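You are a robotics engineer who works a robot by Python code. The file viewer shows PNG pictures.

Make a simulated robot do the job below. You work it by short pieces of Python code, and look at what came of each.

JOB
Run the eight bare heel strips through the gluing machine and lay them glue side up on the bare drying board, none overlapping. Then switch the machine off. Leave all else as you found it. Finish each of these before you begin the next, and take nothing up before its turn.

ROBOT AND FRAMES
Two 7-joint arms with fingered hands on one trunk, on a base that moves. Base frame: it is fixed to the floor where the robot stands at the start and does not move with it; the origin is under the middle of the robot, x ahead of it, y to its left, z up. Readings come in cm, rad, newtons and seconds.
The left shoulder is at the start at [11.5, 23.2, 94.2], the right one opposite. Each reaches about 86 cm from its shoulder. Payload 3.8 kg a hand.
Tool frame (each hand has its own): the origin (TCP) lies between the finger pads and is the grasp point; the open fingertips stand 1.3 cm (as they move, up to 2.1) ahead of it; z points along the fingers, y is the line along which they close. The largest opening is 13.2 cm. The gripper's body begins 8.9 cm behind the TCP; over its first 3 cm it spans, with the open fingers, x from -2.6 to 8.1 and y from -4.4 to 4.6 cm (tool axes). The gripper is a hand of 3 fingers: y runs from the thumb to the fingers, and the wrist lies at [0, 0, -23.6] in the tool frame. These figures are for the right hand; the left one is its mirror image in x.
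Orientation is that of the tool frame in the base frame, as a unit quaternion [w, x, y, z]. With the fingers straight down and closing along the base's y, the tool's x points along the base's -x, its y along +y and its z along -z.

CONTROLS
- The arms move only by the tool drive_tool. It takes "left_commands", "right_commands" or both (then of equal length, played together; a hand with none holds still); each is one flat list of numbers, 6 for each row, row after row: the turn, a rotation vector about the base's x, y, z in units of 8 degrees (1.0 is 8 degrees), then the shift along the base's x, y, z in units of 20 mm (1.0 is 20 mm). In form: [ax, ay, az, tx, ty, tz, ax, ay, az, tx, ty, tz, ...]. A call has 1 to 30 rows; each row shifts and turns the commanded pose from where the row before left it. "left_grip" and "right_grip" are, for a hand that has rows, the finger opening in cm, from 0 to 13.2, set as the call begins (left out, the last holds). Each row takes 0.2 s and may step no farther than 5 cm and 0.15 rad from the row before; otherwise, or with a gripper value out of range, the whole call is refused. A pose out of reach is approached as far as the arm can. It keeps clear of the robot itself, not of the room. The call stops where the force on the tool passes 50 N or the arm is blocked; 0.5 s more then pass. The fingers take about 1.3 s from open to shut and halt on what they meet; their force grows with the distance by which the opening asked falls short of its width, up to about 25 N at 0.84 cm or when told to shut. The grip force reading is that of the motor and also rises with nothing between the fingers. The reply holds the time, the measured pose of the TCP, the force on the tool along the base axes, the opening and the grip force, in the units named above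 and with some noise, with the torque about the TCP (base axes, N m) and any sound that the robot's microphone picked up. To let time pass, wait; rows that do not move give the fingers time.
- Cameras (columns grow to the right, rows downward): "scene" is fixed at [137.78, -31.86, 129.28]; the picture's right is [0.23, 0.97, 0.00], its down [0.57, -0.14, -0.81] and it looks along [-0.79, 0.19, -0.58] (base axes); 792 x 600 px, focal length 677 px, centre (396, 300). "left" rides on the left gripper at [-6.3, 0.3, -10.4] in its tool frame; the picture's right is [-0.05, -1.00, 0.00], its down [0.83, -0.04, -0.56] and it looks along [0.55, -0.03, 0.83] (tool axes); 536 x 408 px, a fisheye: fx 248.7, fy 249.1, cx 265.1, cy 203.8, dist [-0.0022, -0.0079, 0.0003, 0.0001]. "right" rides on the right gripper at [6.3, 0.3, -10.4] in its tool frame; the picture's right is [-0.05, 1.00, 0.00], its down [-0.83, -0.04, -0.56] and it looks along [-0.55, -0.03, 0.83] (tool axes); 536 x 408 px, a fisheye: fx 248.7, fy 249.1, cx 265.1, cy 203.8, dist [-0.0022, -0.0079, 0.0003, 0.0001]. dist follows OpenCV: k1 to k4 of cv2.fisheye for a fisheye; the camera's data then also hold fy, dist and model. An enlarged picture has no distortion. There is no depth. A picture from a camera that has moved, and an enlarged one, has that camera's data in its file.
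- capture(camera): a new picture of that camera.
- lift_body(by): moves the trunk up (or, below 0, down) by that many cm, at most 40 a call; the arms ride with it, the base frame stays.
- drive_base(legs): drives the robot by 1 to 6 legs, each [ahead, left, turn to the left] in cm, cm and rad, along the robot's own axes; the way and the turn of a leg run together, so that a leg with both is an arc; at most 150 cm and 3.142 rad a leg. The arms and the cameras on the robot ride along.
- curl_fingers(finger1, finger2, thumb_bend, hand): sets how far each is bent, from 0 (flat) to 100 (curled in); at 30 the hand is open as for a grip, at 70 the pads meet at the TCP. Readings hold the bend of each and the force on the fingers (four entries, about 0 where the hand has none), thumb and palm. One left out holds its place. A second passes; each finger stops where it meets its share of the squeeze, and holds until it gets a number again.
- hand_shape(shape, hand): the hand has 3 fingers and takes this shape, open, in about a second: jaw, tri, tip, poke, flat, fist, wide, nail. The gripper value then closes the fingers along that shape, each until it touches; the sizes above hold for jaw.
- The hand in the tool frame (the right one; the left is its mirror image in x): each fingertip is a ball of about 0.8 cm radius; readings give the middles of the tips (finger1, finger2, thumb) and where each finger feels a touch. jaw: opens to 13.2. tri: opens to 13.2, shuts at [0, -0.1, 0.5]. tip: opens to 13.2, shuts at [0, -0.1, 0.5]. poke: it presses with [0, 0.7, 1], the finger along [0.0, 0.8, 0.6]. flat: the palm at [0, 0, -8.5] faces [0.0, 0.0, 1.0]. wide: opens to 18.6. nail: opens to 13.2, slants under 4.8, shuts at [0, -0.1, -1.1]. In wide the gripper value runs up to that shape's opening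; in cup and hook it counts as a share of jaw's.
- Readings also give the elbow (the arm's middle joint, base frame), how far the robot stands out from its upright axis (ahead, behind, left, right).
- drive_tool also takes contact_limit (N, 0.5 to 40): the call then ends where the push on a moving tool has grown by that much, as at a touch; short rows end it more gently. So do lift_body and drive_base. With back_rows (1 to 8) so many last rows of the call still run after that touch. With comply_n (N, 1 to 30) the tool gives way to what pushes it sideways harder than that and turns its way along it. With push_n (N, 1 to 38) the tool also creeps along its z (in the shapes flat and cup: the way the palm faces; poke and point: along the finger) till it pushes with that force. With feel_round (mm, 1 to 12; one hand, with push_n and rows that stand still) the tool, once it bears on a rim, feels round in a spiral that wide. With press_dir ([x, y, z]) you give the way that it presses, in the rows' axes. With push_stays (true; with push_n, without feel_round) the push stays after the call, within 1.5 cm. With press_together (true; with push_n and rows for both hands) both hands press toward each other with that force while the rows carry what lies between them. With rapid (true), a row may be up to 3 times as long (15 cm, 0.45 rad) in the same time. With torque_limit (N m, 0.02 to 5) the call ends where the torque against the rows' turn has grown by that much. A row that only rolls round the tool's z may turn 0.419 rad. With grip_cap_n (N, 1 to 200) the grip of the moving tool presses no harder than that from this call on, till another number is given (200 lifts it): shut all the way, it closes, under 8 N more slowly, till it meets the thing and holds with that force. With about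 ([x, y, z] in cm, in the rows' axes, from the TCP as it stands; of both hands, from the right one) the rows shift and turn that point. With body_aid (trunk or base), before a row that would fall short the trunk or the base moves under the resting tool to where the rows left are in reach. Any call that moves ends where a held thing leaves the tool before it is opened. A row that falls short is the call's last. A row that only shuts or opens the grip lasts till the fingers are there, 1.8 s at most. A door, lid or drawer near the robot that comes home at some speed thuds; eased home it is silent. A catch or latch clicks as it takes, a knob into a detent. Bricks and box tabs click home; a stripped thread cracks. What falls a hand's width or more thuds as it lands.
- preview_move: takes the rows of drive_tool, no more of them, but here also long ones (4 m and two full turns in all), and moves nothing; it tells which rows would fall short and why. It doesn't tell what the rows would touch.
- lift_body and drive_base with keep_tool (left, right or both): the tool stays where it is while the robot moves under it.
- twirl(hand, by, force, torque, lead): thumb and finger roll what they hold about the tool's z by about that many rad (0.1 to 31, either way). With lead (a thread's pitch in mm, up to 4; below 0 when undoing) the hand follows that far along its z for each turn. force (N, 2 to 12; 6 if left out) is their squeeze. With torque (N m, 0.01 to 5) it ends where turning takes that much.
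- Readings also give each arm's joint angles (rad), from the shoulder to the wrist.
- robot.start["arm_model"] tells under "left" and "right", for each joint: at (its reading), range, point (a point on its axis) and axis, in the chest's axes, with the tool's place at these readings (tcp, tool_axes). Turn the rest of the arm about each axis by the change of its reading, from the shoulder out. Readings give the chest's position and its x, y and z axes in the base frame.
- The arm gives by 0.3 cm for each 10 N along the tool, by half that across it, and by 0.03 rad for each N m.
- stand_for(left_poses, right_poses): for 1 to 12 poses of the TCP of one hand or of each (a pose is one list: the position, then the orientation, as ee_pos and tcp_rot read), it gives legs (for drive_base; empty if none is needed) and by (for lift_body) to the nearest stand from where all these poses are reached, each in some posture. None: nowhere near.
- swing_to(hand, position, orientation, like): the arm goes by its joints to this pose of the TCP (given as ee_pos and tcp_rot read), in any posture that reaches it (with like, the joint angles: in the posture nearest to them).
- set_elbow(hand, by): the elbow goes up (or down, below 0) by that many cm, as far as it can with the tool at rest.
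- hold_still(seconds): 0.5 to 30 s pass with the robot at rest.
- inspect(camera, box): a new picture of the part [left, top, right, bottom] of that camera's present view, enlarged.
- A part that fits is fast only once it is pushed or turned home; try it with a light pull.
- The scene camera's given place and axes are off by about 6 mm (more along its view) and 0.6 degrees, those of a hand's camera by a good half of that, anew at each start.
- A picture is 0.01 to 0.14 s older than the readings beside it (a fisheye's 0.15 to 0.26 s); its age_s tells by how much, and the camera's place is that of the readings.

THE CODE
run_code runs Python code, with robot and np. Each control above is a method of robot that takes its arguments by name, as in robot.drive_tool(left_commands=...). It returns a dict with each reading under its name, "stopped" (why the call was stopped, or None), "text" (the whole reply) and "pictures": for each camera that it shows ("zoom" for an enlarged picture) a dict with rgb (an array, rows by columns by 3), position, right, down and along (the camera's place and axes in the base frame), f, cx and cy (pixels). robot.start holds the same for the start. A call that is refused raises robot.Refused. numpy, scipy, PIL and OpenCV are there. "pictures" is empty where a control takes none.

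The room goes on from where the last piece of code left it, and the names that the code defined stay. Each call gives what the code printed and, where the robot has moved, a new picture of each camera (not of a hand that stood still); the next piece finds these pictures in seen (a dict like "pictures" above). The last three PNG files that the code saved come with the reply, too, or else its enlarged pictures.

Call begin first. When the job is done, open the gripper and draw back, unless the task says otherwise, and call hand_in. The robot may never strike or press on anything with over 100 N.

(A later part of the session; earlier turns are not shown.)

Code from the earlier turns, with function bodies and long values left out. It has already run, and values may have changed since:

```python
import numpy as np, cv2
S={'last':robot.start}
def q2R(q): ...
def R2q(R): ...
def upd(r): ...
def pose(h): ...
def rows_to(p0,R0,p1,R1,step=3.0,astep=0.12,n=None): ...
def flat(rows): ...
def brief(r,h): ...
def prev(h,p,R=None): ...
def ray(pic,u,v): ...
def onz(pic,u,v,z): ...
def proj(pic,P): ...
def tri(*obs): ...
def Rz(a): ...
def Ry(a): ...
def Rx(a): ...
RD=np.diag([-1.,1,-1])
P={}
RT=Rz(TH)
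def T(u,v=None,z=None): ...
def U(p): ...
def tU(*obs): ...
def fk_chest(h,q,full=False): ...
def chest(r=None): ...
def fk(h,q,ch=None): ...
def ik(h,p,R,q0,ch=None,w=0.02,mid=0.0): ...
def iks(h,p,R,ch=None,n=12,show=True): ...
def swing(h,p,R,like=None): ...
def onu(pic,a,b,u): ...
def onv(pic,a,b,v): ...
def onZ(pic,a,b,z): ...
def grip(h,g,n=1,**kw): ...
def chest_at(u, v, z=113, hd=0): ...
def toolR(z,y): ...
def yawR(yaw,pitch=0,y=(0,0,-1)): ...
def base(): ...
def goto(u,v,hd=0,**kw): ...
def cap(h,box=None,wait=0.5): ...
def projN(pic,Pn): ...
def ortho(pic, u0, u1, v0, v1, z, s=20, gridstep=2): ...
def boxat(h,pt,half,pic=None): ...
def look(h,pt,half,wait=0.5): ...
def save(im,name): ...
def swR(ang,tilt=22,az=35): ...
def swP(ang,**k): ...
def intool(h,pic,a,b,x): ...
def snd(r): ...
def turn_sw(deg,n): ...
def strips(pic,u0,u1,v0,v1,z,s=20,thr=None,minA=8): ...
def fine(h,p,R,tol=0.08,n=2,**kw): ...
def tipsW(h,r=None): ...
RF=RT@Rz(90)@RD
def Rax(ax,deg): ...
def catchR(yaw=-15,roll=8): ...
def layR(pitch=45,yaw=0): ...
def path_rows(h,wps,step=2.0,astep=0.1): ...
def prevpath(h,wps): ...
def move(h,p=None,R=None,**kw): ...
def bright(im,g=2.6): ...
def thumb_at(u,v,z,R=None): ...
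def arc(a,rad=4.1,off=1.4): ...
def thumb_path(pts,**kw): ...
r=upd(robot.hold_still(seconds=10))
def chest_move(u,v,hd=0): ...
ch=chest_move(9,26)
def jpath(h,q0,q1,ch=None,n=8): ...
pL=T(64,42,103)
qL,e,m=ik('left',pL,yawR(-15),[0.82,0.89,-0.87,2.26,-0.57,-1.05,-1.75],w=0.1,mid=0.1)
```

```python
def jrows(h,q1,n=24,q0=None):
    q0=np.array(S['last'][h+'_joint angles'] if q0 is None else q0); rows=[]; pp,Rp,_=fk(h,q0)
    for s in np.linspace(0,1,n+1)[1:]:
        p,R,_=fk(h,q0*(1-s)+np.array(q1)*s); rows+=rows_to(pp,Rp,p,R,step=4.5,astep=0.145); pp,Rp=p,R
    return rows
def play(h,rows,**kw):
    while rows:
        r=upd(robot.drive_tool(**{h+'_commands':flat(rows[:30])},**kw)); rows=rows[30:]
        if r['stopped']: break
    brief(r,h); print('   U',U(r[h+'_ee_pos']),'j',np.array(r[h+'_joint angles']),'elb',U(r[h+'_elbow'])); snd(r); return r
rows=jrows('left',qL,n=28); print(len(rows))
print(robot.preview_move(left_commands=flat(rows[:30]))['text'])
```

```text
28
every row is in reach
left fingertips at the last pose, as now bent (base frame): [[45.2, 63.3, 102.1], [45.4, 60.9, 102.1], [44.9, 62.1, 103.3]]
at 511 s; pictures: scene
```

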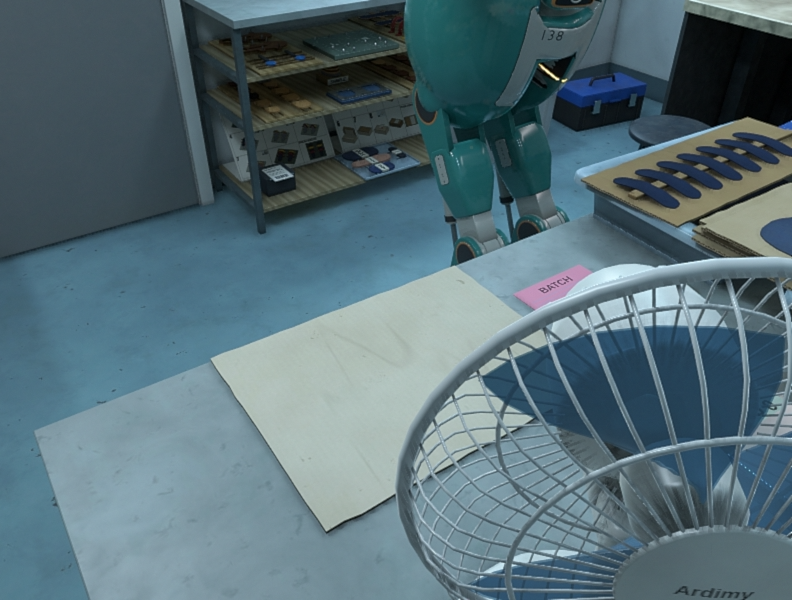

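```python
r=play('left',rows); print(r['left_fingertips'])
assert np.linalg.norm(pose('left')[0]-pL)<1.5
r=upd(robot.hand_shape(shape='nail',hand='right'))
move('left',T(64,39,96),yawR(-15),step=1)
move('right',T(62,24,104),RF,step=2,grip=6)
P['u1']=look('right',T(64,35,96),70); save(P['u1']['rgb'],'o1')
P['u1l']=cap('left',[150,100,390,330],0); save(P['u1l']['rgb'],'o2')
```

```text
left t=518.5 pos [ 44.85  61.83 102.78] F [-0.5  1.   0.8] gap 0.27 gf 0.1 stop None
   U [ 64.03  41.65 102.78] j [ 1.21  1.33 -1.16  2.41 -0.41 -1.13 -1.39] elb [ 33.16  75.77 108.52]
[[-1.18, 0.93, 0.64], [1.14, 0.96, 0.59], [0.02, -0.31, 0.03]]
left t=522.1 pos [45.65 59.57 96.2 ] F [0.5 0.2 0.1] gap 0.27 gf 0.0 stop None
   err [-0.12  0.22  0.2 ] ang 0.005 j [ 1.12  1.16 -1.24  2.29 -0.6  -1.16 -1.36]
right t=525.7 pos [ 49.09  44.78 104.03] F [-0.3  0.3  0.2] gap 5.99 gf 0.0 stop None
   err [-0.19  0.16  0.03] ang 0.009 j [ 2.03  0.62 -1.15  1.29  1.7  -1.8  -2.01]
at 529 s; pictures: scene, right, left, o1.png, o2.png
```

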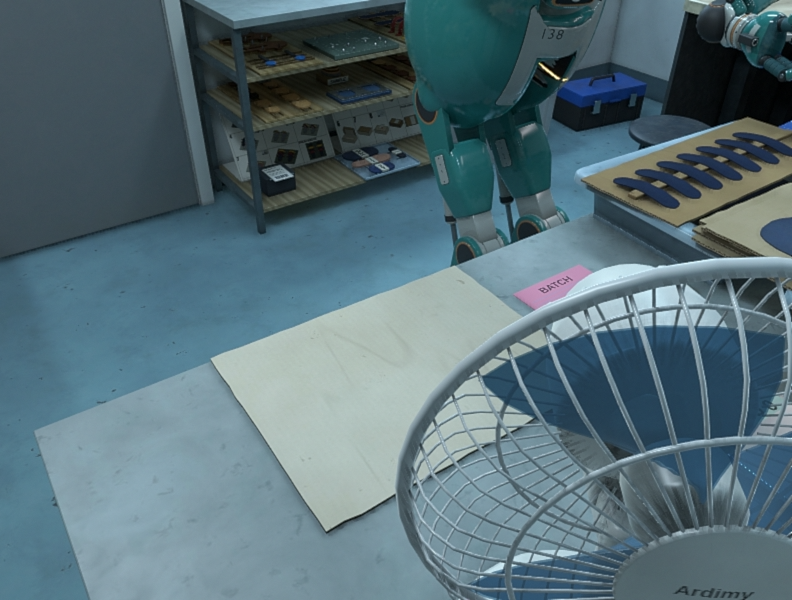

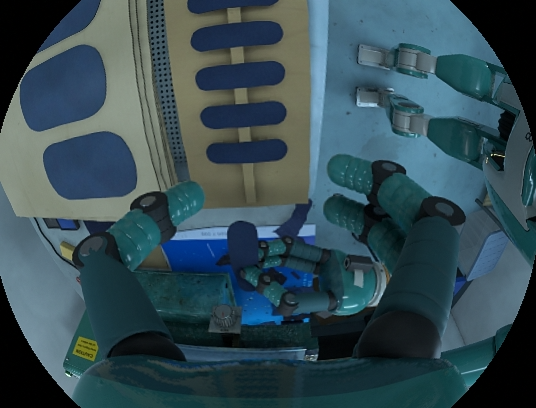

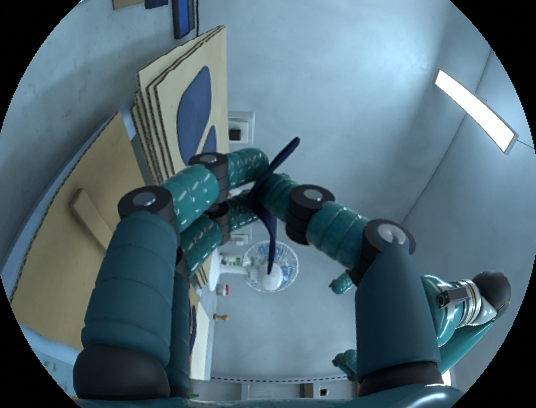

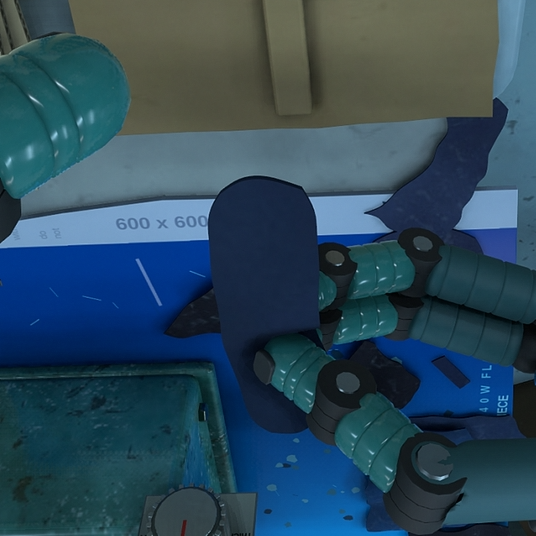

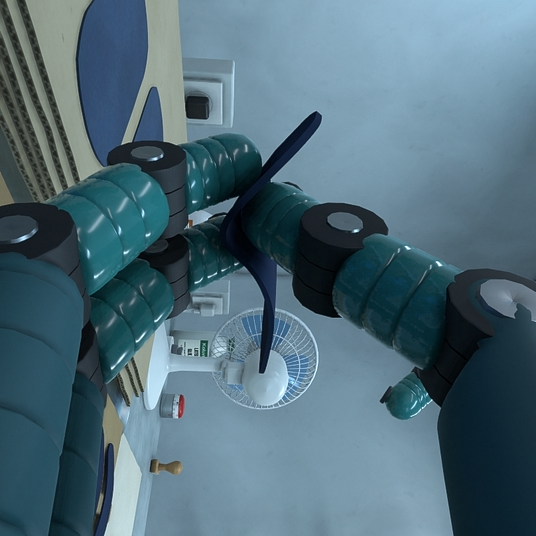

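```python
pt,e=tU((P['u1'],303,186),(P['u1l'],264,370)); print(pt,e)
for z in (96.2,96.6):
    print(z,[onZ(P['u1'],*uv,z) for uv in [(262,176),(209,215),(316,215),(212,265),(318,265),(222,320),(319,310)]])
for uv in [(264,370),(268,340),(270,310),(270,285)]: print(onu(P['u1l'],*uv,62.8))
print([U(t) for t in tipsW('left')])
```

```text
[63.15 31.96 96.83] [0.07, 0.07]
96.2 [array([64.22, 32.01, 96.2 ]), array([65.83, 33.3 , 96.2 ]), array([62.86, 33.46, 96.2 ]), array([66. , 35.2, 96.2]), array([62.92, 35.36, 96.2 ]), array([66. , 37.5, 96.2]), array([63.01, 37.22, 96.2 ])]
96.6 [array([64.16, 31.7 , 96.6 ]), array([65.74, 32.97, 96.6 ]), array([62.83, 33.12, 96.6 ]), array([65.9 , 34.82, 96.6 ]), array([62.89, 34.98, 96.6 ]), array([65.9 , 37.07, 96.6 ]), array([62.98, 36.8 , 96.6 ])]
[62.8  32.87 96.81]
[62.8  35.02 96.79]
[62.8  36.77 96.71]
[62.8  38.01 96.62]
[array([64.91, 40.27, 95.19]), array([64.25, 38.04, 95.17]), array([64.01, 39.27, 96.44])]
at 529 s; pictures: none, as the robot has not moved
```

```python
move('right',T(64.35,33.7,100),RF,step=1.5,grip=4.6)
upd(robot.hold_still(seconds=0.5))
r=move('right',T(64.35,33.7,95.8),RF,step=0.5,contact_limit=2.5)
upd(robot.hold_still(seconds=0.5)); print([U(t) for t in tipsW('right')])
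a=cap('right',[165,110,365,330],0); b=cap('left',[190,170,350,330],0)
save(np.hstack([a['rgb'],b['rgb']]),'o1')
```

```text
right t=532.6 pos [48.05 54.31 99.99] F [0.9 0.  0. ] gap 4.43 gf 0.1 stop None
   err [ 0.05 -0.21 -0.01] ang 0.004 j [ 2.09  0.29 -1.21  0.85  1.63 -1.72 -2.11]
right t=536.0 pos [48.08 54.53 95.83] F [0.1 0.7 0. ] gap 4.43 gf 0.0 stop None
   err [0.08 0.01 0.03] ang 0.004 j [ 2.02  0.28 -1.23  0.89  1.59 -1.66 -2.1 ]
[array([61.32, 32.45, 96.92]), array([61.36, 34.91, 96.88]), array([67.61, 33.69, 97.07])]
at 538 s; pictures: scene, right, o1.png
```

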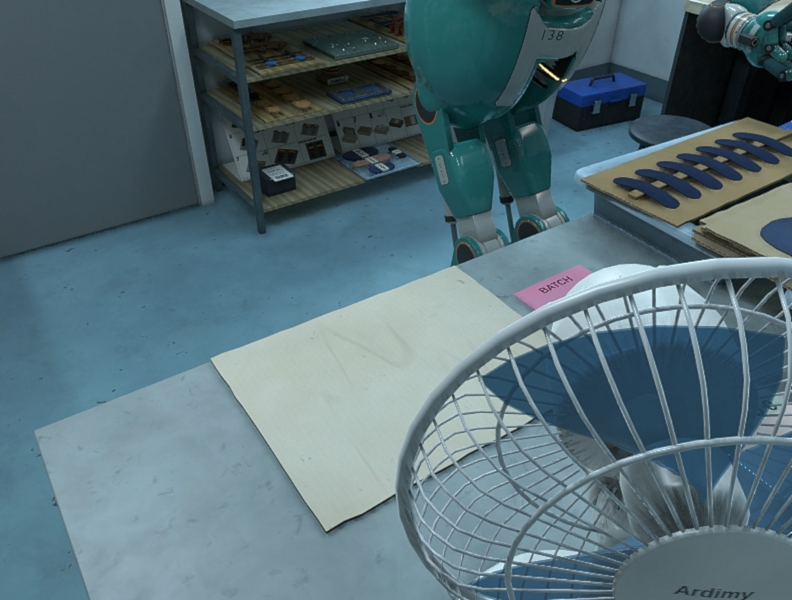

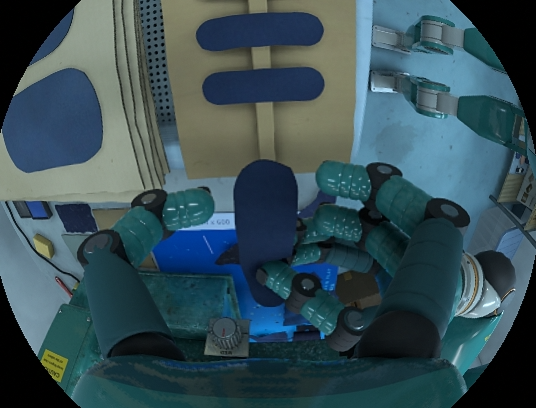

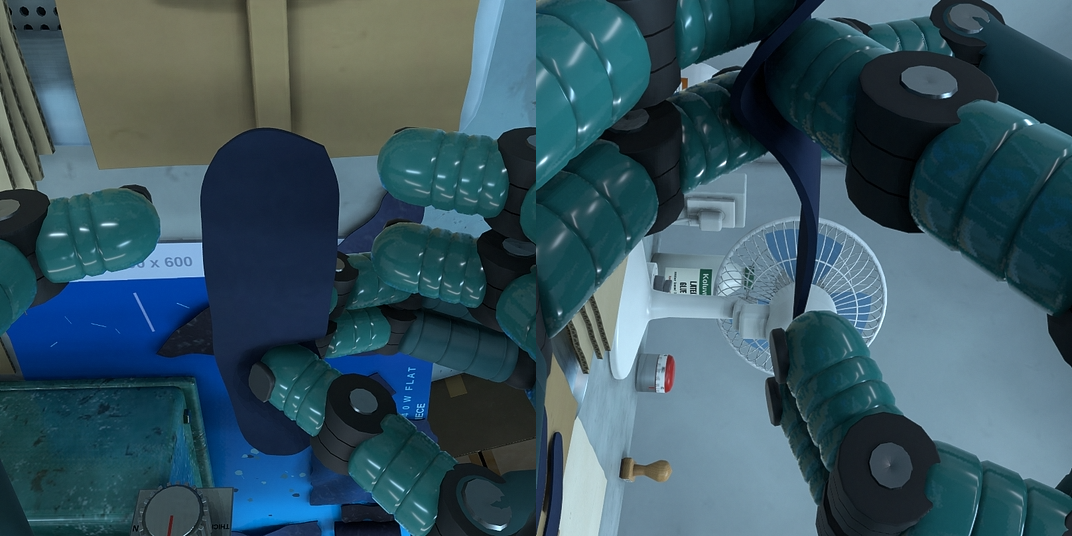

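```python
move('right',T(64.35,34.0,95.75),RF,step=0.3)
r=upd(robot.drive_tool(right_commands=[0.]*6*5,right_grip=2.35,grip_cap_n=2)); brief(r,'right'); print(r['right_fingertips'])
a=cap('right',[165,110,365,330],0.5); b=cap('left',[190,170,350,330],0)
save(np.hstack([a['rgb'],b['rgb']]),'o1')
```

```text
right t=540.9 pos [47.94 55.09 95.73] F [-0.6  0.2 -0.3] gap 4.43 gf 0.0 stop None
   err [ 0.05  0.29 -0.02] ang 0.005 j [ 2.02  0.26 -1.25  0.87  1.61 -1.65 -2.1 ]
right t=543.0 pos [47.96 55.09 95.71] F [-0.7 -0.1  0.1] gap 2.32 gf 1.4 stop None
[[1.16, 1.8, -1.06], [-1.19, 1.83, -1.12], [-0.02, -2.19, -1.3]]
at 545 s; pictures: scene, right, o1.png
```

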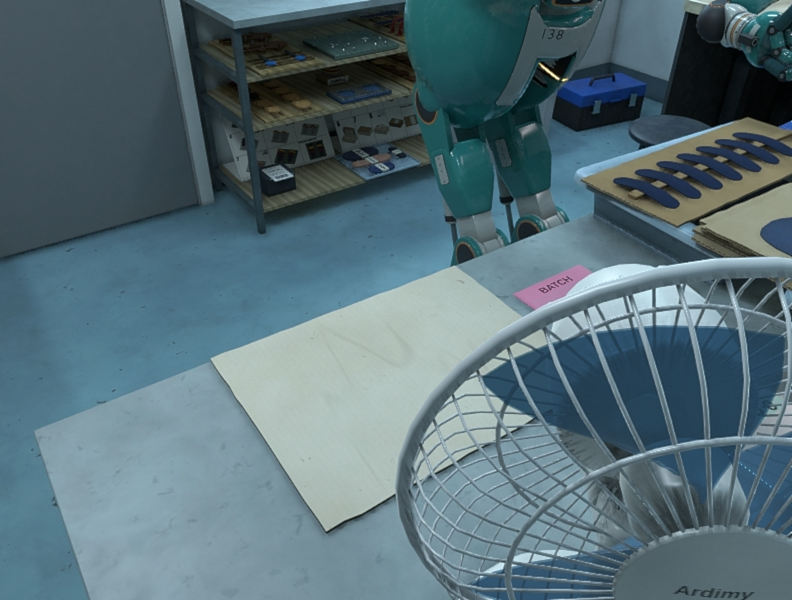

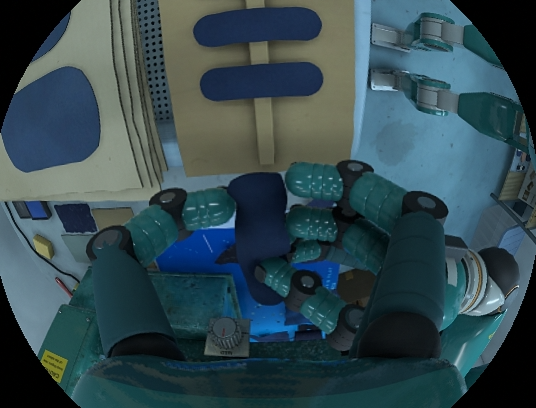

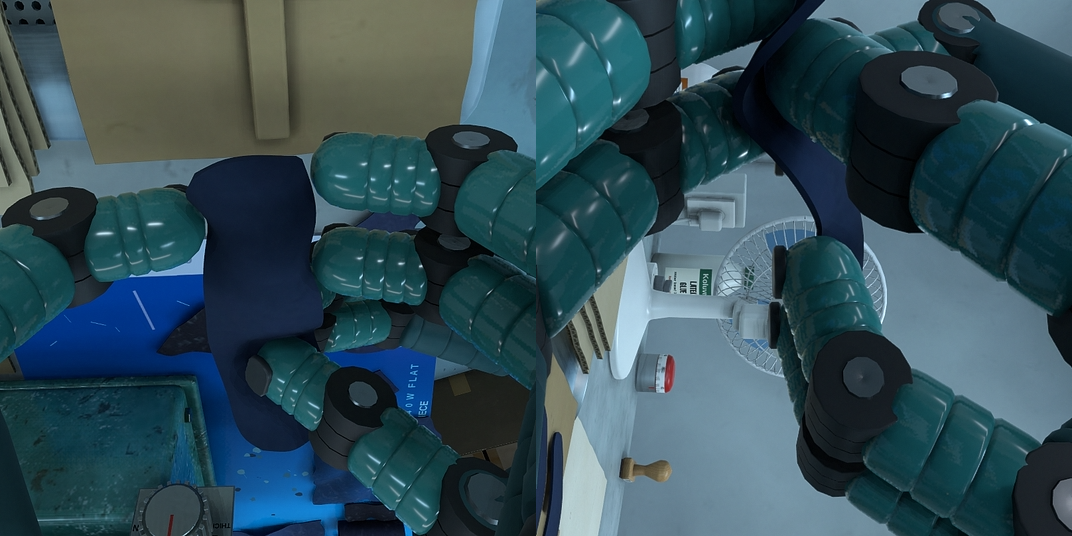

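```python
a=cap('right',[205,140,325,260],0.5); b=cap('left',[230,200,330,300],0)
save(np.hstack([bright(a['rgb'],2),bright(b['rgb'],2)]),'o1')
```

```text
at 549 s; pictures: scene, o1.png
```

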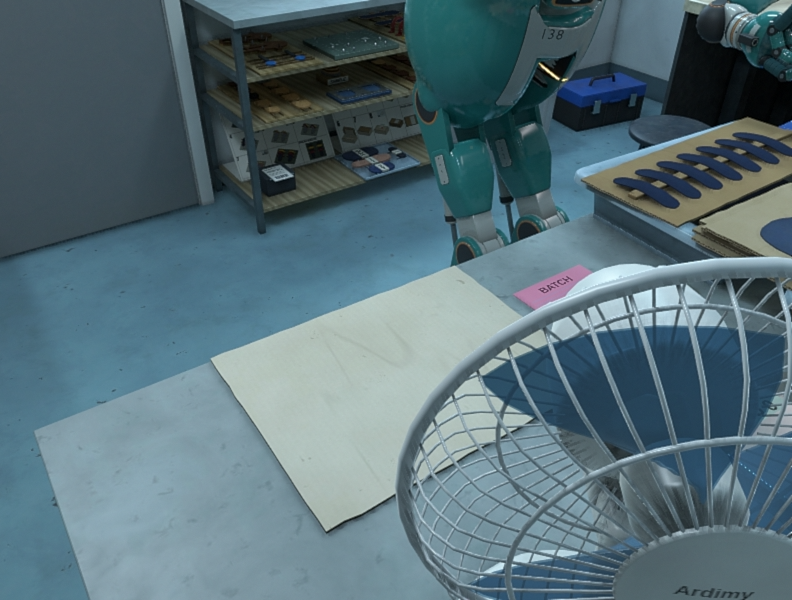

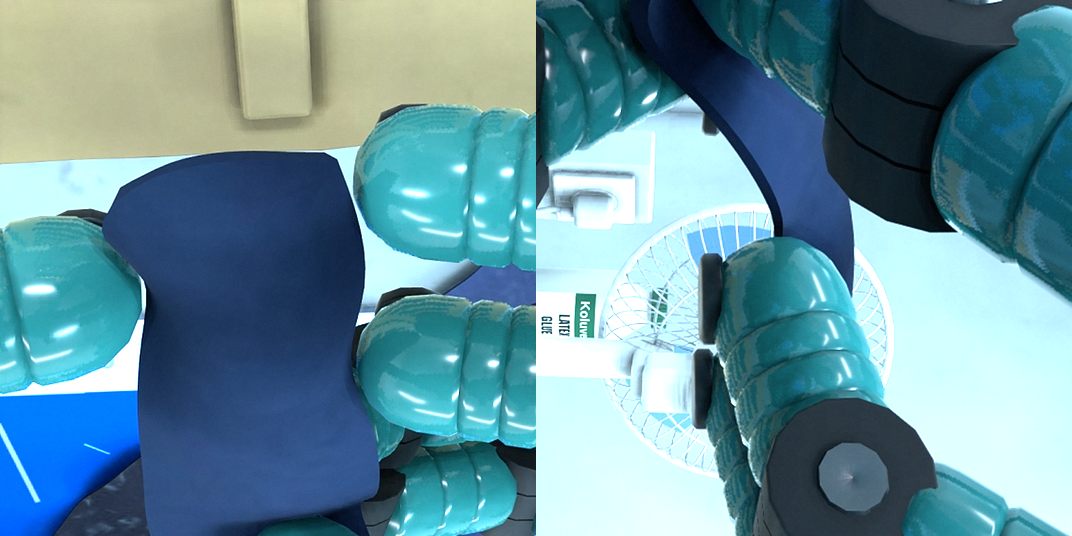

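```python
r=grip('right',4.6,n=4)
move('right',T(64.3,32.5,102),RF,step=1)
move('right',T(62,18,103),RF,step=2,grip=9)
def holdR(sdir,pitch,thumb_up):
    # sdir: azimuth (deg, table frame) of the hand's heading; pitch down
    return yawR(sdir,pitch,y=(0,0,-1) if thumb_up else (0,0,1))
q=S['last']['left_joint angles']
for p,R in [(T(66,38,96),holdR(-50,20,1)),(T(67,36,92),holdR(-95,45,1)),(T(67,35,86),holdR(-95,45,1)),(T(67,41,87),holdR(-95,45,1))]:
    q,e,m=ik('left',p,R,q,w=0.05,mid=0.2); pts=fk('left',q)[2]; print(q,'%.2f %.2f'%(e,m),'elb',U(pts[3]),'wr',U(pts[5]))
```

```text
right t=554.5 pos [ 48.23  53.11 102.04] F [ 0.4  0.6 -0.7] gap 4.76 gf 0.0 stop None
   err [-0.15 -0.27  0.04] ang 0.005 j [ 2.1   0.33 -1.19  0.9   1.64 -1.75 -2.11]
right t=556.8 pos [ 51.35  39.09 102.9 ] F [0.3 0.8 0.7] gap 8.87 gf 0.0 stop None
   err [-0.08  0.07 -0.1 ] ang 0.002 j [ 1.98  0.79 -1.16  1.43  1.72 -1.77 -2.04]
[ 1.53  1.43 -1.46  2.02 -0.36 -0.08 -1.26] 0.00 0.49 elb [ 33.43  75.91 115.15] wr [ 51.73  55.01 104.08]
[ 1.69  1.04 -1.38  1.28 -0.73  1.09 -1.32] 0.00 0.92 elb [ 42.55  66.77 113.55] wr [ 68.46  52.65 108.71]
[ 1.54  0.95 -1.27  1.22 -0.85  1.07 -1.34] 0.00 0.94 elb [ 42.79  65.74 108.79] wr [ 68.46  51.65 102.71]
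[ 1.5   1.05 -1.22  1.19 -0.83  1.17 -1.43] 0.00 0.84 elb [ 41.1   68.36 109.26] wr [ 68.46  57.65 103.71]
at 557 s; pictures: scene, right
```

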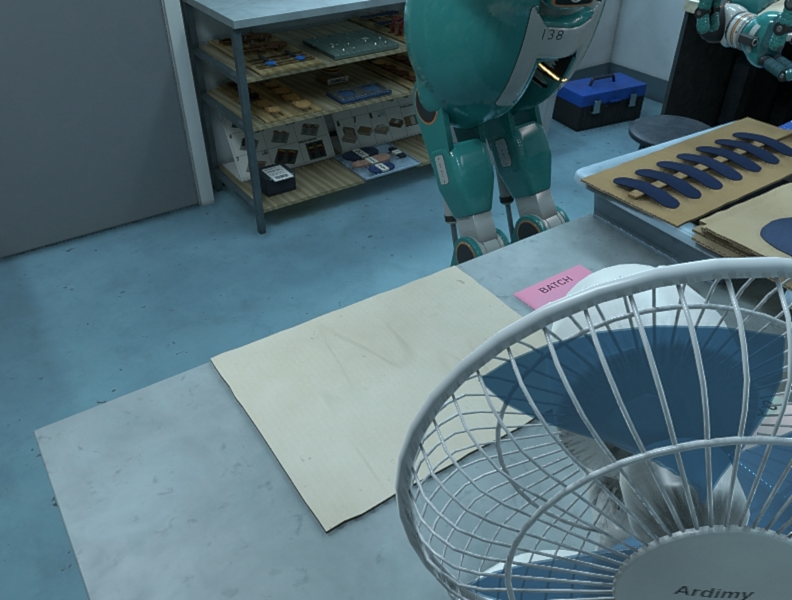

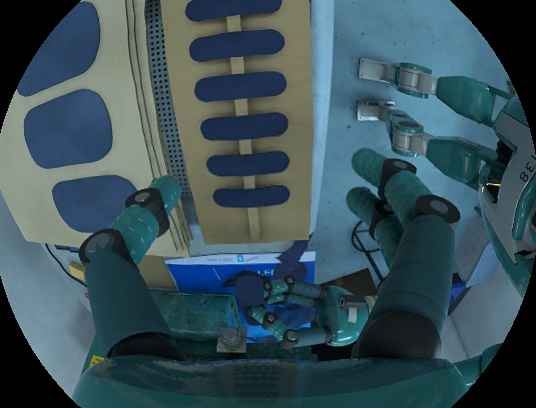

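```python
move('right',T(58,14,100),RF,step=2)
move('left',T(66,38,97),holdR(-50,20,1),step=1.5,astep=0.08)
move('left',T(66.4,35.5,92),holdR(-100,47,1),step=1.5,astep=0.08)
print(U(S['last']['left_elbow']))
move('left',T(66.4,35.2,88.5),holdR(-100,47,1),step=0.7,contact_limit=3)
P['v1']=look('right',T(64,35,87),50); save(P['v1']['rgb'],'o1')
save(cap('left',[130,100,400,370],0)['rgb'],'o2')
```

```text
right t=560.4 pos [ 49.3   33.82 100.  ] F [ 0.3  0.9 -0.4] gap 8.87 gf 0.2 stop None
   err [ 0.17 -0.04  0.  ] ang 0.002 j [ 1.88  0.95 -1.13  1.7   1.72 -1.73 -1.95]
left t=562.9 pos [47.99 59.1  96.83] F [ 0.6  0.1 -0.5] gap 0.25 gf 0.1 stop None
   err [-0.01 -0.03 -0.17] ang 0.005 j [ 1.53  1.44 -1.44  2.03 -0.2  -0.08 -1.41]
left t=566.3 pos [49.37 56.94 92.17] F [0.8 0.8 0.7] gap 0.26 gf 0.0 stop None
   err [0.1  0.   0.17] ang 0.005 j [ 1.92  1.   -1.78  1.23 -0.44  1.06 -1.53]
[ 43.62  63.96 118.58]
left t=568.4 pos [49.38 56.52 88.61] F [-0.3  0.5  0.1] gap 0.26 gf 0.1 stop None
   err [ 0.   -0.14  0.11] ang 0.003 j [ 1.85  0.96 -1.77  1.21 -0.45  1.02 -1.57]
at 571 s; pictures: scene, right, left, o1.png, o2.png
```

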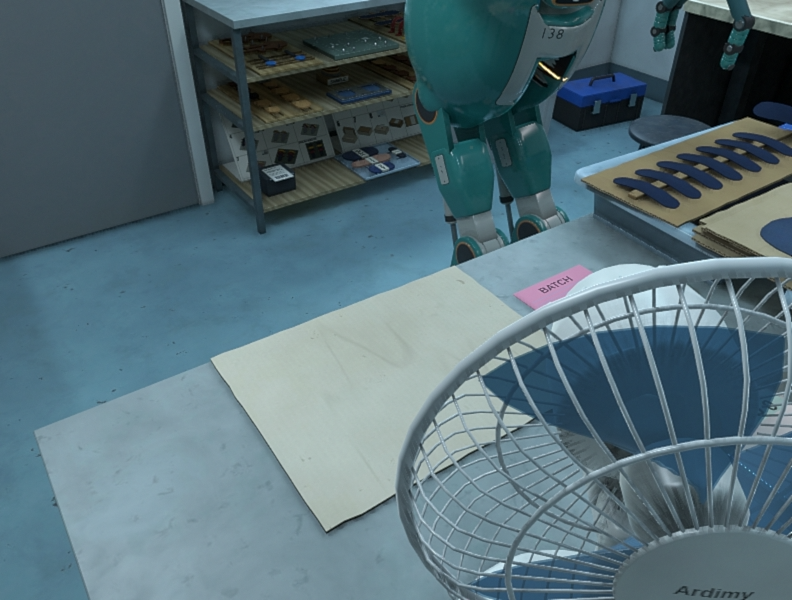

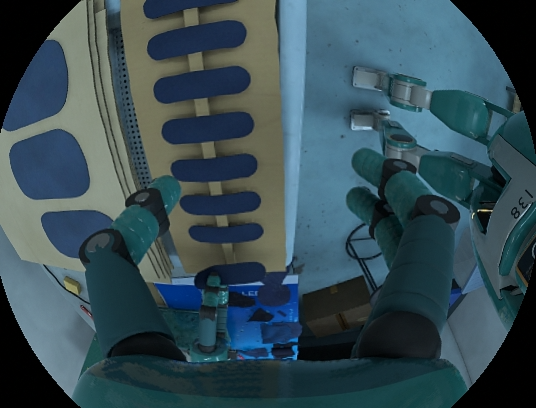

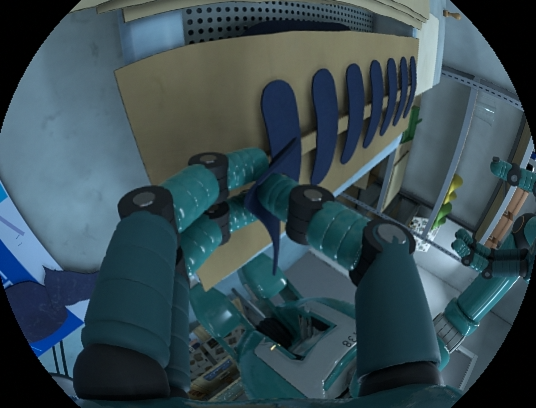

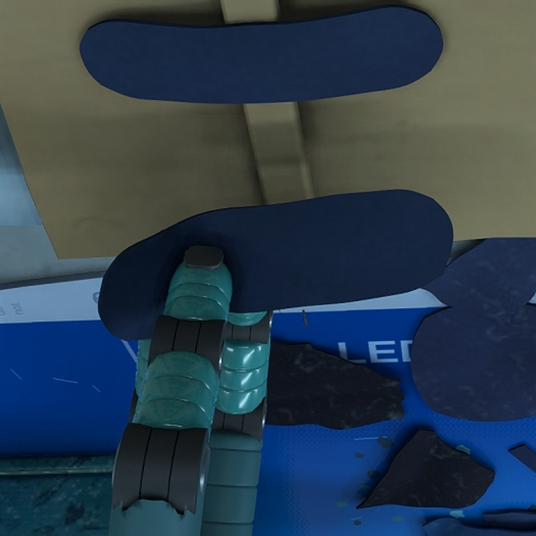

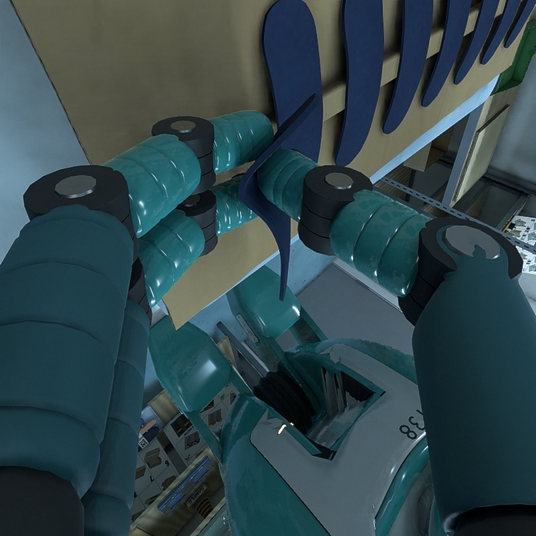

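```python
Ld=seen['left']
print(tU((P['v1'],440,205),(Ld,275,273)))
Rl=holdR(-104,47,1)
move('left',T(66.4,35.3,88),Rl,step=0.7)
r=move('left',T(66.4,35.3,85.5),Rl,step=0.3,contact_limit=2); snd(r)
move('left',pose('left')[0]+[0,0,0.15],Rl,step=0.3)
r=upd(robot.curl_fingers(thumb_bend=69,hand='left'))
r=upd(robot.curl_fingers(thumb_bend=55,hand='left')); snd(r)
P['v2']=look('right',T(64,35,85),50,0.5)
r=upd(robot.drive_tool(left_commands=flat([[0,0,0]+list(T(0,0.4,0)/2)]*9))); brief(r,'left'); snd(r)
P['v3']=look('right',T(64,35,85),50,0.5)
save(np.hstack([P['v2']['rgb'],P['v3']['rgb']]),'o1')
```

```text
(array([58.89, 33.96, 87.53]), [0.81, 0.81])
left t=573.9 pos [49.32 56.77 87.9 ] F [ 0.9 -1.2  0.8] gap 0.26 gf 0.1 stop None
   err [-0.02  0.02 -0.1 ] ang 0.007 j [ 1.82  0.92 -1.75  1.12 -0.45  1.11 -1.65]
left t=576.2 pos [49.29 56.78 86.36] F [ 0.6 -0.1 -0.5] gap 0.24 gf 0.5 stop stopped in row 7 (left hand): the force on the tool changed by as much as was asked; the commanded pose now lies on the row's line, as far along as the tool got
   err [-0.05  0.03  0.86] ang 0.007 j [ 1.79  0.91 -1.74  1.1  -0.46  1.1  -1.67]
   >> left_touch: [-, [1.49, 1.5, 1.08], -]
left t=577.1 pos [49.33 56.75 86.47] F [0.5 0.1 0.4] gap 0.25 gf 0.1 stop None
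   err [ 0.04 -0.03 -0.04] ang 0.007 j [ 1.8   0.91 -1.75  1.11 -0.46  1.1  -1.65]
left t=583.7 pos [48.07 60.14 86.62] F [0.9 0.4 0.8] gap 2.84 gf 0.1 stop None
at 586 s; pictures: scene, left, o1.png
```

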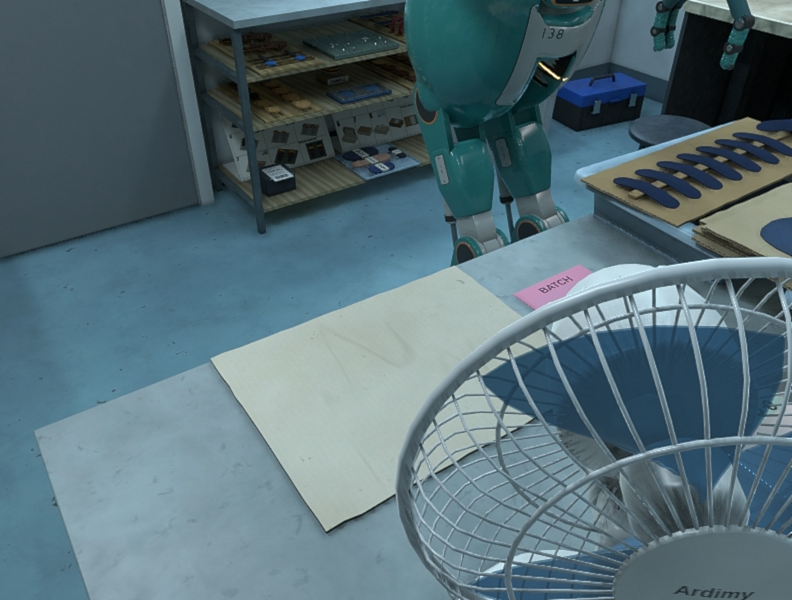

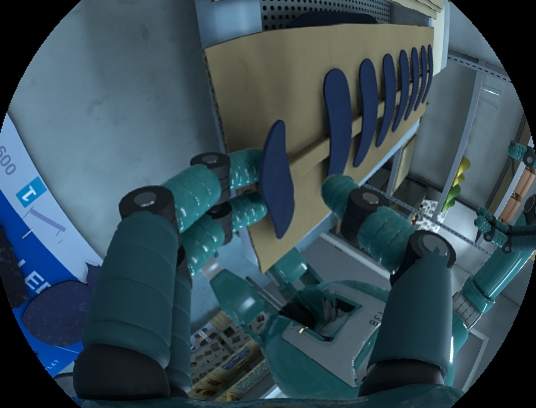

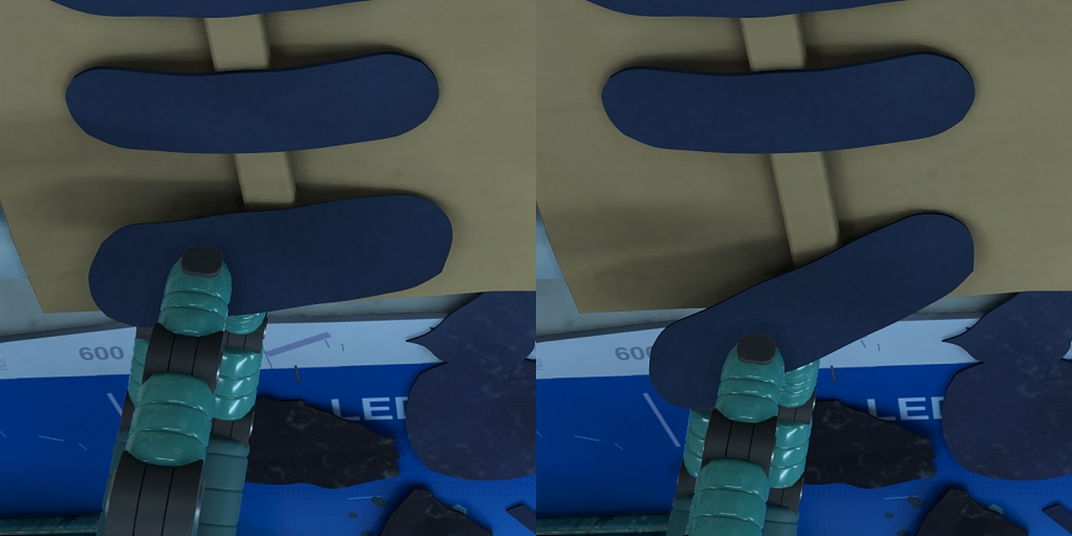

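```python
r=upd(robot.drive_tool(left_commands=flat([[0,0,0]+list(T(0,-0.4,0)/2)]*9))); brief(r,'left'); snd(r)
P['v2']=look('right',T(64,35,85),50,0.5)
p,R=pose('left'); tp=np.mean(tipsW('left')[:2],0)
ax=T(np.cos(np.radians(-14)),np.sin(np.radians(-14)),0)
R2=Rax(ax,35)@R; print(U(R2[:,2]))
p2=tp+Rax(ax,35)@(p-tp)+[0,0,0.4]
print(ik('left',p2,R2,S['last']['left_joint angles']))
move('left',p2,R2,step=0.5,astep=0.05,contact_limit=3)
P['v3']=look('right',T(64,35,85),50,0.5)
save(np.hstack([P['v2']['rgb'],P['v3']['rgb']]),'o1')
```

```text
left t=590.2 pos [49.29 56.76 86.61] F [ 1.6 -0.1  0.1] gap 2.84 gf 0.1 stop None
[-0.03 -0.14 -0.99]
(array([ 2.14,  0.75, -2.04,  1.3 , -0.9 ,  1.02, -1.1 ]), 0.00018791294752622029, 0.5286527083530363)
left t=595.9 pos [49.37 56.34 86.64] F [ 0.7 -0.7 -0.2] gap 2.84 gf 0.1 stop None
   err [ 0.03  0.01 -0.06] ang 0.003 j [ 2.18  0.73 -2.1   1.31 -0.84  0.99 -1.13]
at 598 s; pictures: scene, left, o1.png
```

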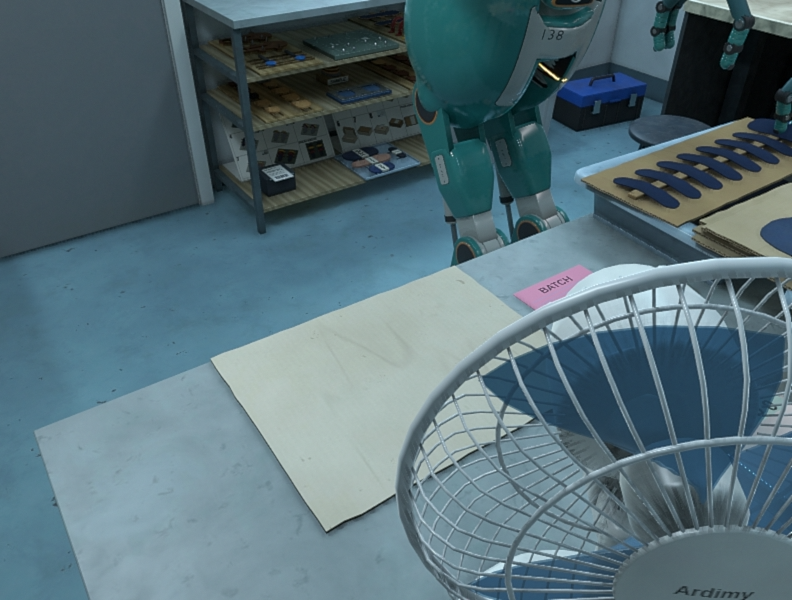

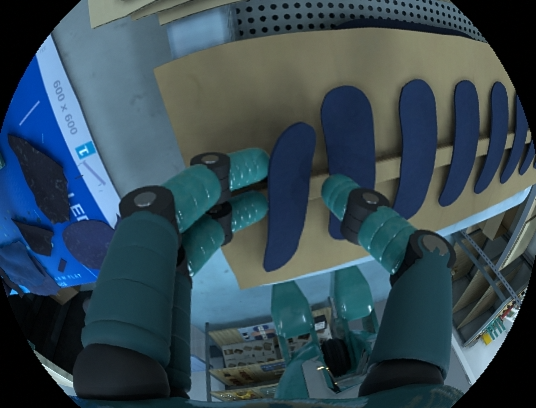

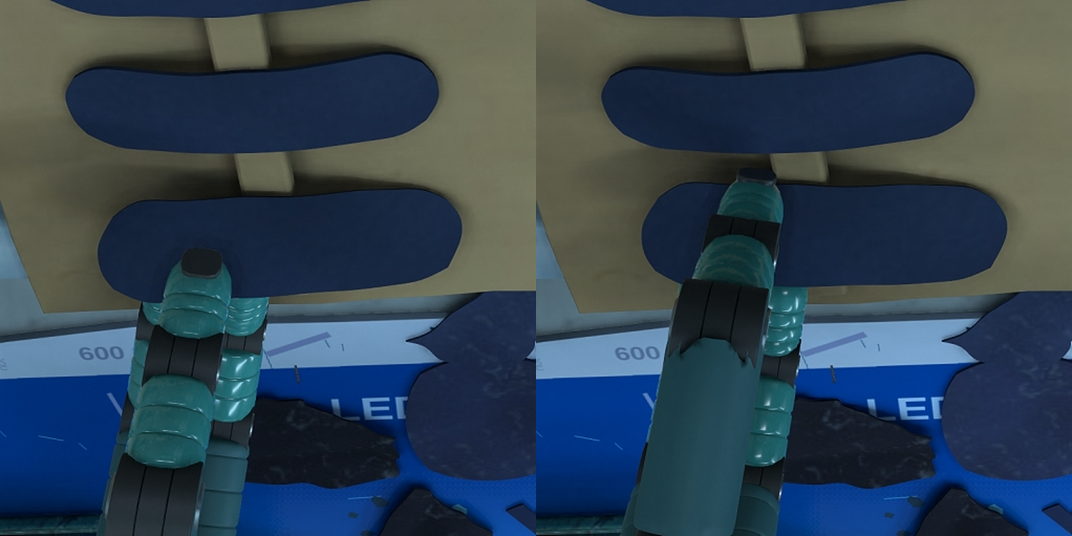

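```python
r=upd(robot.drive_tool(left_commands=flat([[0,0,0]+list(T(0,0.3,0.05)/2)]*4))); brief(r,'left'); snd(r)
P['v2']=look('right',T(64,35,85),50,0.5); save(P['v2']['rgb'],'o1')
```

```text
left t=601.1 pos [48.82 57.43 86.83] F [ 0.   0.2 -0.4] gap 2.84 gf 0.2 stop None
at 603 s; pictures: scene, left, o1.png
```

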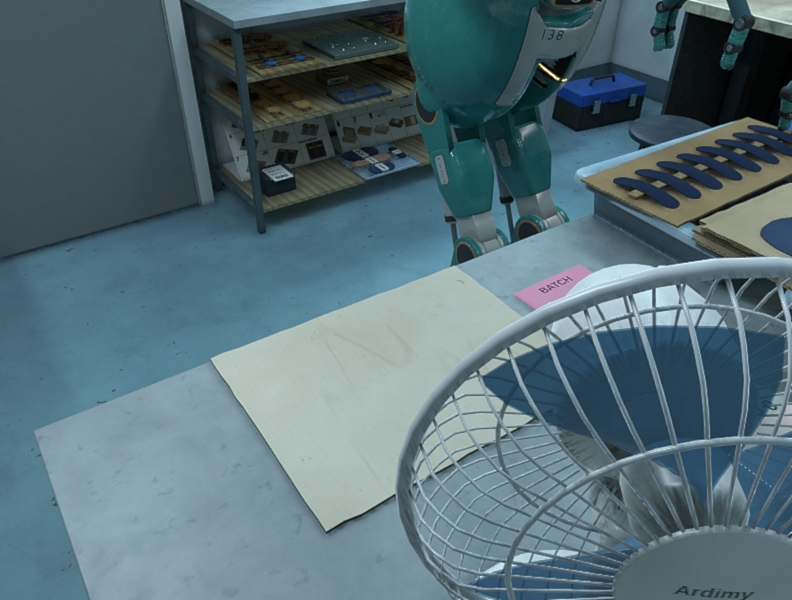

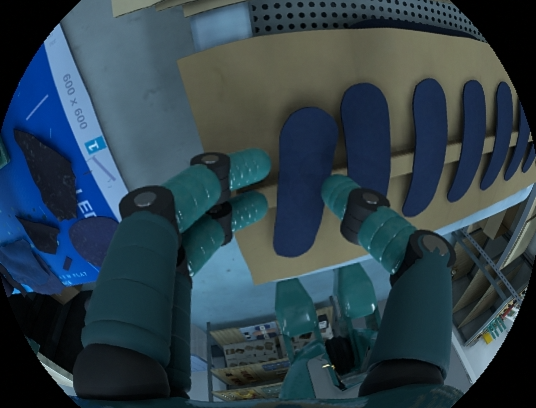

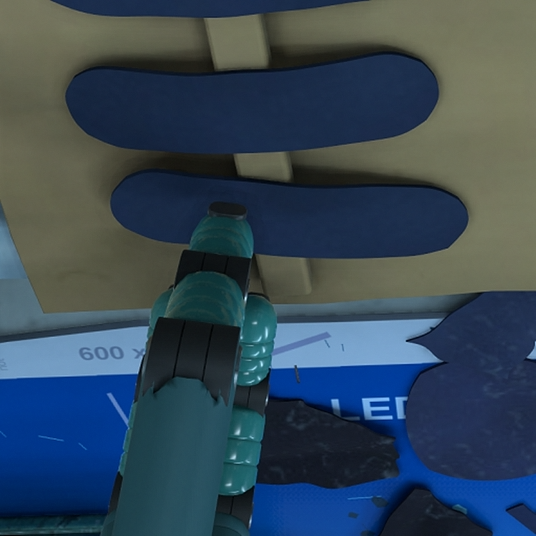

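```python
move('left',pose('left')[0]+[0,0,6],None,step=1.5)
move('left',T(62,44,104),holdR(-70,40,1),step=2)
move('left',T(58,58,110),holdR(-30,5,1),step=2)
print(U(S['last']['left_elbow']))
move('right',T(56,8,108),RT@Rz(30)@RD,step=2)
goto(11,54,0)
```

```text
left t=606.7 pos [48.94 57.65 92.94] F [-0.2 -0.2  0. ] gap 2.84 gf 0.1 stop None
   err [0.11 0.24 0.11] ang 0.000 j [ 2.25  0.8  -2.08  1.31 -0.82  1.1  -1.15]
left t=609.1 pos [ 42.13  63.09 103.92] F [ 0.2  0.3 -0.3] gap 2.84 gf 0.1 stop None
   err [ 0.02 -0.21 -0.08] ang 0.003 j [ 2.18  1.55 -1.91  1.83 -0.52  0.7  -1.04]
left t=611.5 pos [ 33.31  74.97 109.88] F [0.6 0.8 0. ] gap 2.84 gf 0.0 stop None
   err [-0.05  0.04 -0.12] ang 0.004 j [ 2.56  2.32 -2.38  2.29  0.06  0.05 -1.72]
[  9.54  80.88 115.04]
right t=614.1 pos [ 49.43  27.57 107.98] F [ 0.4 -0.5  0.3] gap 8.87 gf 0.2 stop None
   err [ 0.02  0.03 -0.02] ang 0.002 j [ 2.01  1.16 -1.12  1.75  1.89 -1.83 -0.99]
base [11.35 54.57 -0.2 ] None L [ 60.63  87.18 110.05] R [ 58.74  37.04 107.96]
at 618 s; pictures: scene, right, left
```

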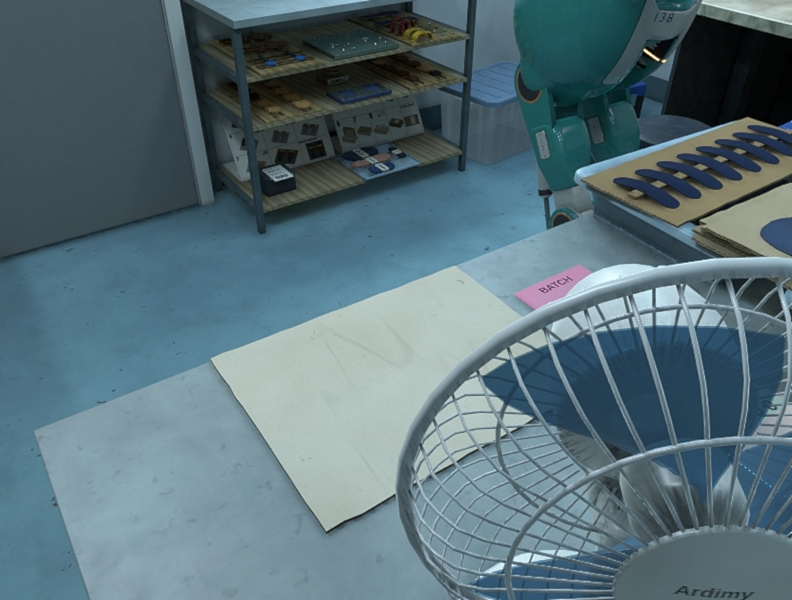

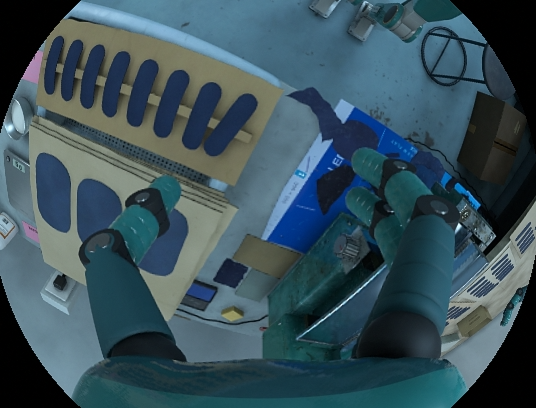

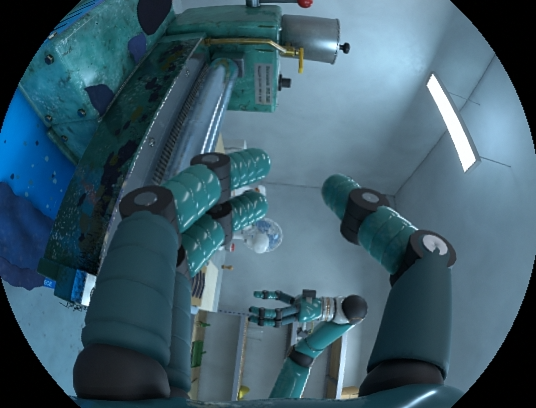

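```python
Rc=catchR(-15,-8)
for q0 in ([0.1,1.25,-0.2,2.3,-0.9,-0.35,-1.3],[0.1,0.9,0.1,2.3,0.2,-0.4,-2.3]):
    for p in [T(62.5,82.9,96.4),T(62.5,92,104)]:
        q,e,m=ik('left',p,Rc,q0,w=0.3,mid=0.0); print(U(p),q,'%.2f %.2f'%(e,m),U(fk('left',q)[2][3]))
q,e,m=ik('left',T(62.5,92,110),Rc,[0.1,1.2,0.0,2.3,-0.3,-0.35,-1.9],w=0.3); print(q,e)
jpath('left',S['last']['left_joint angles'],q)
qK=q
```

```text
[62.5 82.9 96.4] [ 0.15  1.25 -0.23  2.32 -0.67 -0.57 -1.28] 0.00 0.19 [ 17.81 109.04 100.31]
[ 62.5  92.  104. ] [-0.23  1.38  0.35  2.25 -0.55 -0.29 -1.11] 0.01 0.27 [ 12.81 110.8  107.39]
[62.5 82.9 96.4] [ 0.1   0.78  0.05  2.32  0.1  -0.41 -2.34] 0.00 0.19 [ 13.57 101.6   89.  ]
[ 62.5  92.  104. ] [-0.08  1.13  0.39  2.26  0.4  -0.27 -2.21] 0.00 0.26 [ 12.   108.53  99.52]
[-0.24  1.38  0.58  2.28  0.15 -0.29 -1.7 ] 0.009176291505799692
  0.00 [ 60.68  87.23 110.04] z [ 0.86 -0.5  -0.09] y [-0.08  0.05 -1.  ] elb [ 12.54 109.71 115.21]
  0.12 [ 61.92  87.11 110.83] z [ 0.86 -0.47 -0.18] y [-0.08  0.22 -0.97] elb [ 14.31 109.54 120.15]
  0.25 [ 63.29  83.92 110.39] z [ 0.83 -0.5  -0.24] y [-0.08  0.32 -0.94] elb [ 17.79 109.16 122.87]
  0.38 [ 64.1   79.41 109.03] z [ 0.78 -0.56 -0.27] y [-0.07  0.35 -0.94] elb [ 21.68 108.95 122.94]
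  0.50 [ 64.21  75.48 107.78] z [ 0.75 -0.62 -0.24] y [-0.07  0.3  -0.95] elb [ 24.59 109.12 120.6 ]
  0.62 [ 64.14  73.91 107.45] z [ 0.74 -0.64 -0.18] y [-0.08  0.19 -0.98] elb [ 25.43 109.68 116.7 ]
  0.75 [ 64.3   76.01 107.98] z [ 0.8 -0.6 -0.1] y [-0.09  0.05 -1.  ] elb [ 23.62 110.42 112.45]
  0.88 [ 64.21  82.3  108.84] z [ 0.88 -0.47 -0.03] y [-0.08 -0.07 -0.99] elb [ 19.17 110.97 109.17]
  1.00 [ 62.51  92.   109.99] z [ 0.97 -0.26  0.  ] y [-0.04 -0.13 -0.99] elb [ 12.71 110.89 108.04]
at 618 s; pictures: none, as the robot has not moved
```

```python
move('left',T(60,98,116),holdR(-15,0,1),step=2)
q,e,m=ik('left',T(60,100,117),holdR(-10,-5,1),[0.1,1.1,0.3,2.3,0.0,-0.4,-2.1],w=0.3); print(q,e)
jpath('left',S['last']['left_joint angles'],q,n=6)
try:
    swing('left',T(60,100,117),holdR(-10,-5,1),like=q)
except robot.Refused as e: print(e)
print(U(S['last']['left_elbow']))
```

```text
left t=622.0 pos [ 21.04 113.16 116.16] F [-0.5 -0.2 -0.2] gap 2.84 gf 0.0 stop None
   err [0.15 0.17 0.16] ang 0.003 j [ 2.31  2.44 -2.    2.23  0.09  0.02 -1.61]
[-0.53  1.33  0.98  2.19  0.4  -0.15 -1.97] 0.013819261316375488
  0.00 [ 60.18  98.1  115.97] z [ 0.97 -0.26 -0.  ] y [-0. -0. -1.] elb [  7.76 108.5  115.91]
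  0.17 [ 63.08  92.76 117.87] z [ 0.93 -0.34 -0.11] y [-0.02  0.26 -0.96] elb [ 12.23 108.42 123.2 ]
  0.33 [ 65.52  83.94 115.84] z [ 0.86 -0.48 -0.19] y [-0.    0.35 -0.94] elb [ 18.8  108.38 124.92]
  0.50 [ 65.84  77.41 113.5 ] z [ 0.78 -0.6  -0.16] y [ 0.01  0.28 -0.96] elb [ 23.42 109.06 121.46]
  0.67 [ 65.51  77.62 113.32] z [ 0.79 -0.61 -0.06] y [ 0.01  0.11 -0.99] elb [ 23.18 110.31 115.48]
  0.83 [ 64.56  86.16 114.49] z [ 0.89 -0.46  0.05] y [ 0.04 -0.03 -1.  ] elb [ 17.41 111.2  110.73]
  1.00 [ 60.   100.   116.99] z [ 0.98 -0.17  0.09] y [ 0.09 -0.02 -1.  ] elb [  7.92 110.4  110.57]
left t=628.8 pos [ 20.25 114.82 116.86] F [0.  0.3 0.2] gap 2.84 gf 0.0 stop None
  U [ 60.05  99.94 116.86] [ 2.53  2.54 -2.1   2.25  0.61 -0.08 -2.21]
[  7.64 107.92 110.67]
at 629 s; pictures: scene, left
```

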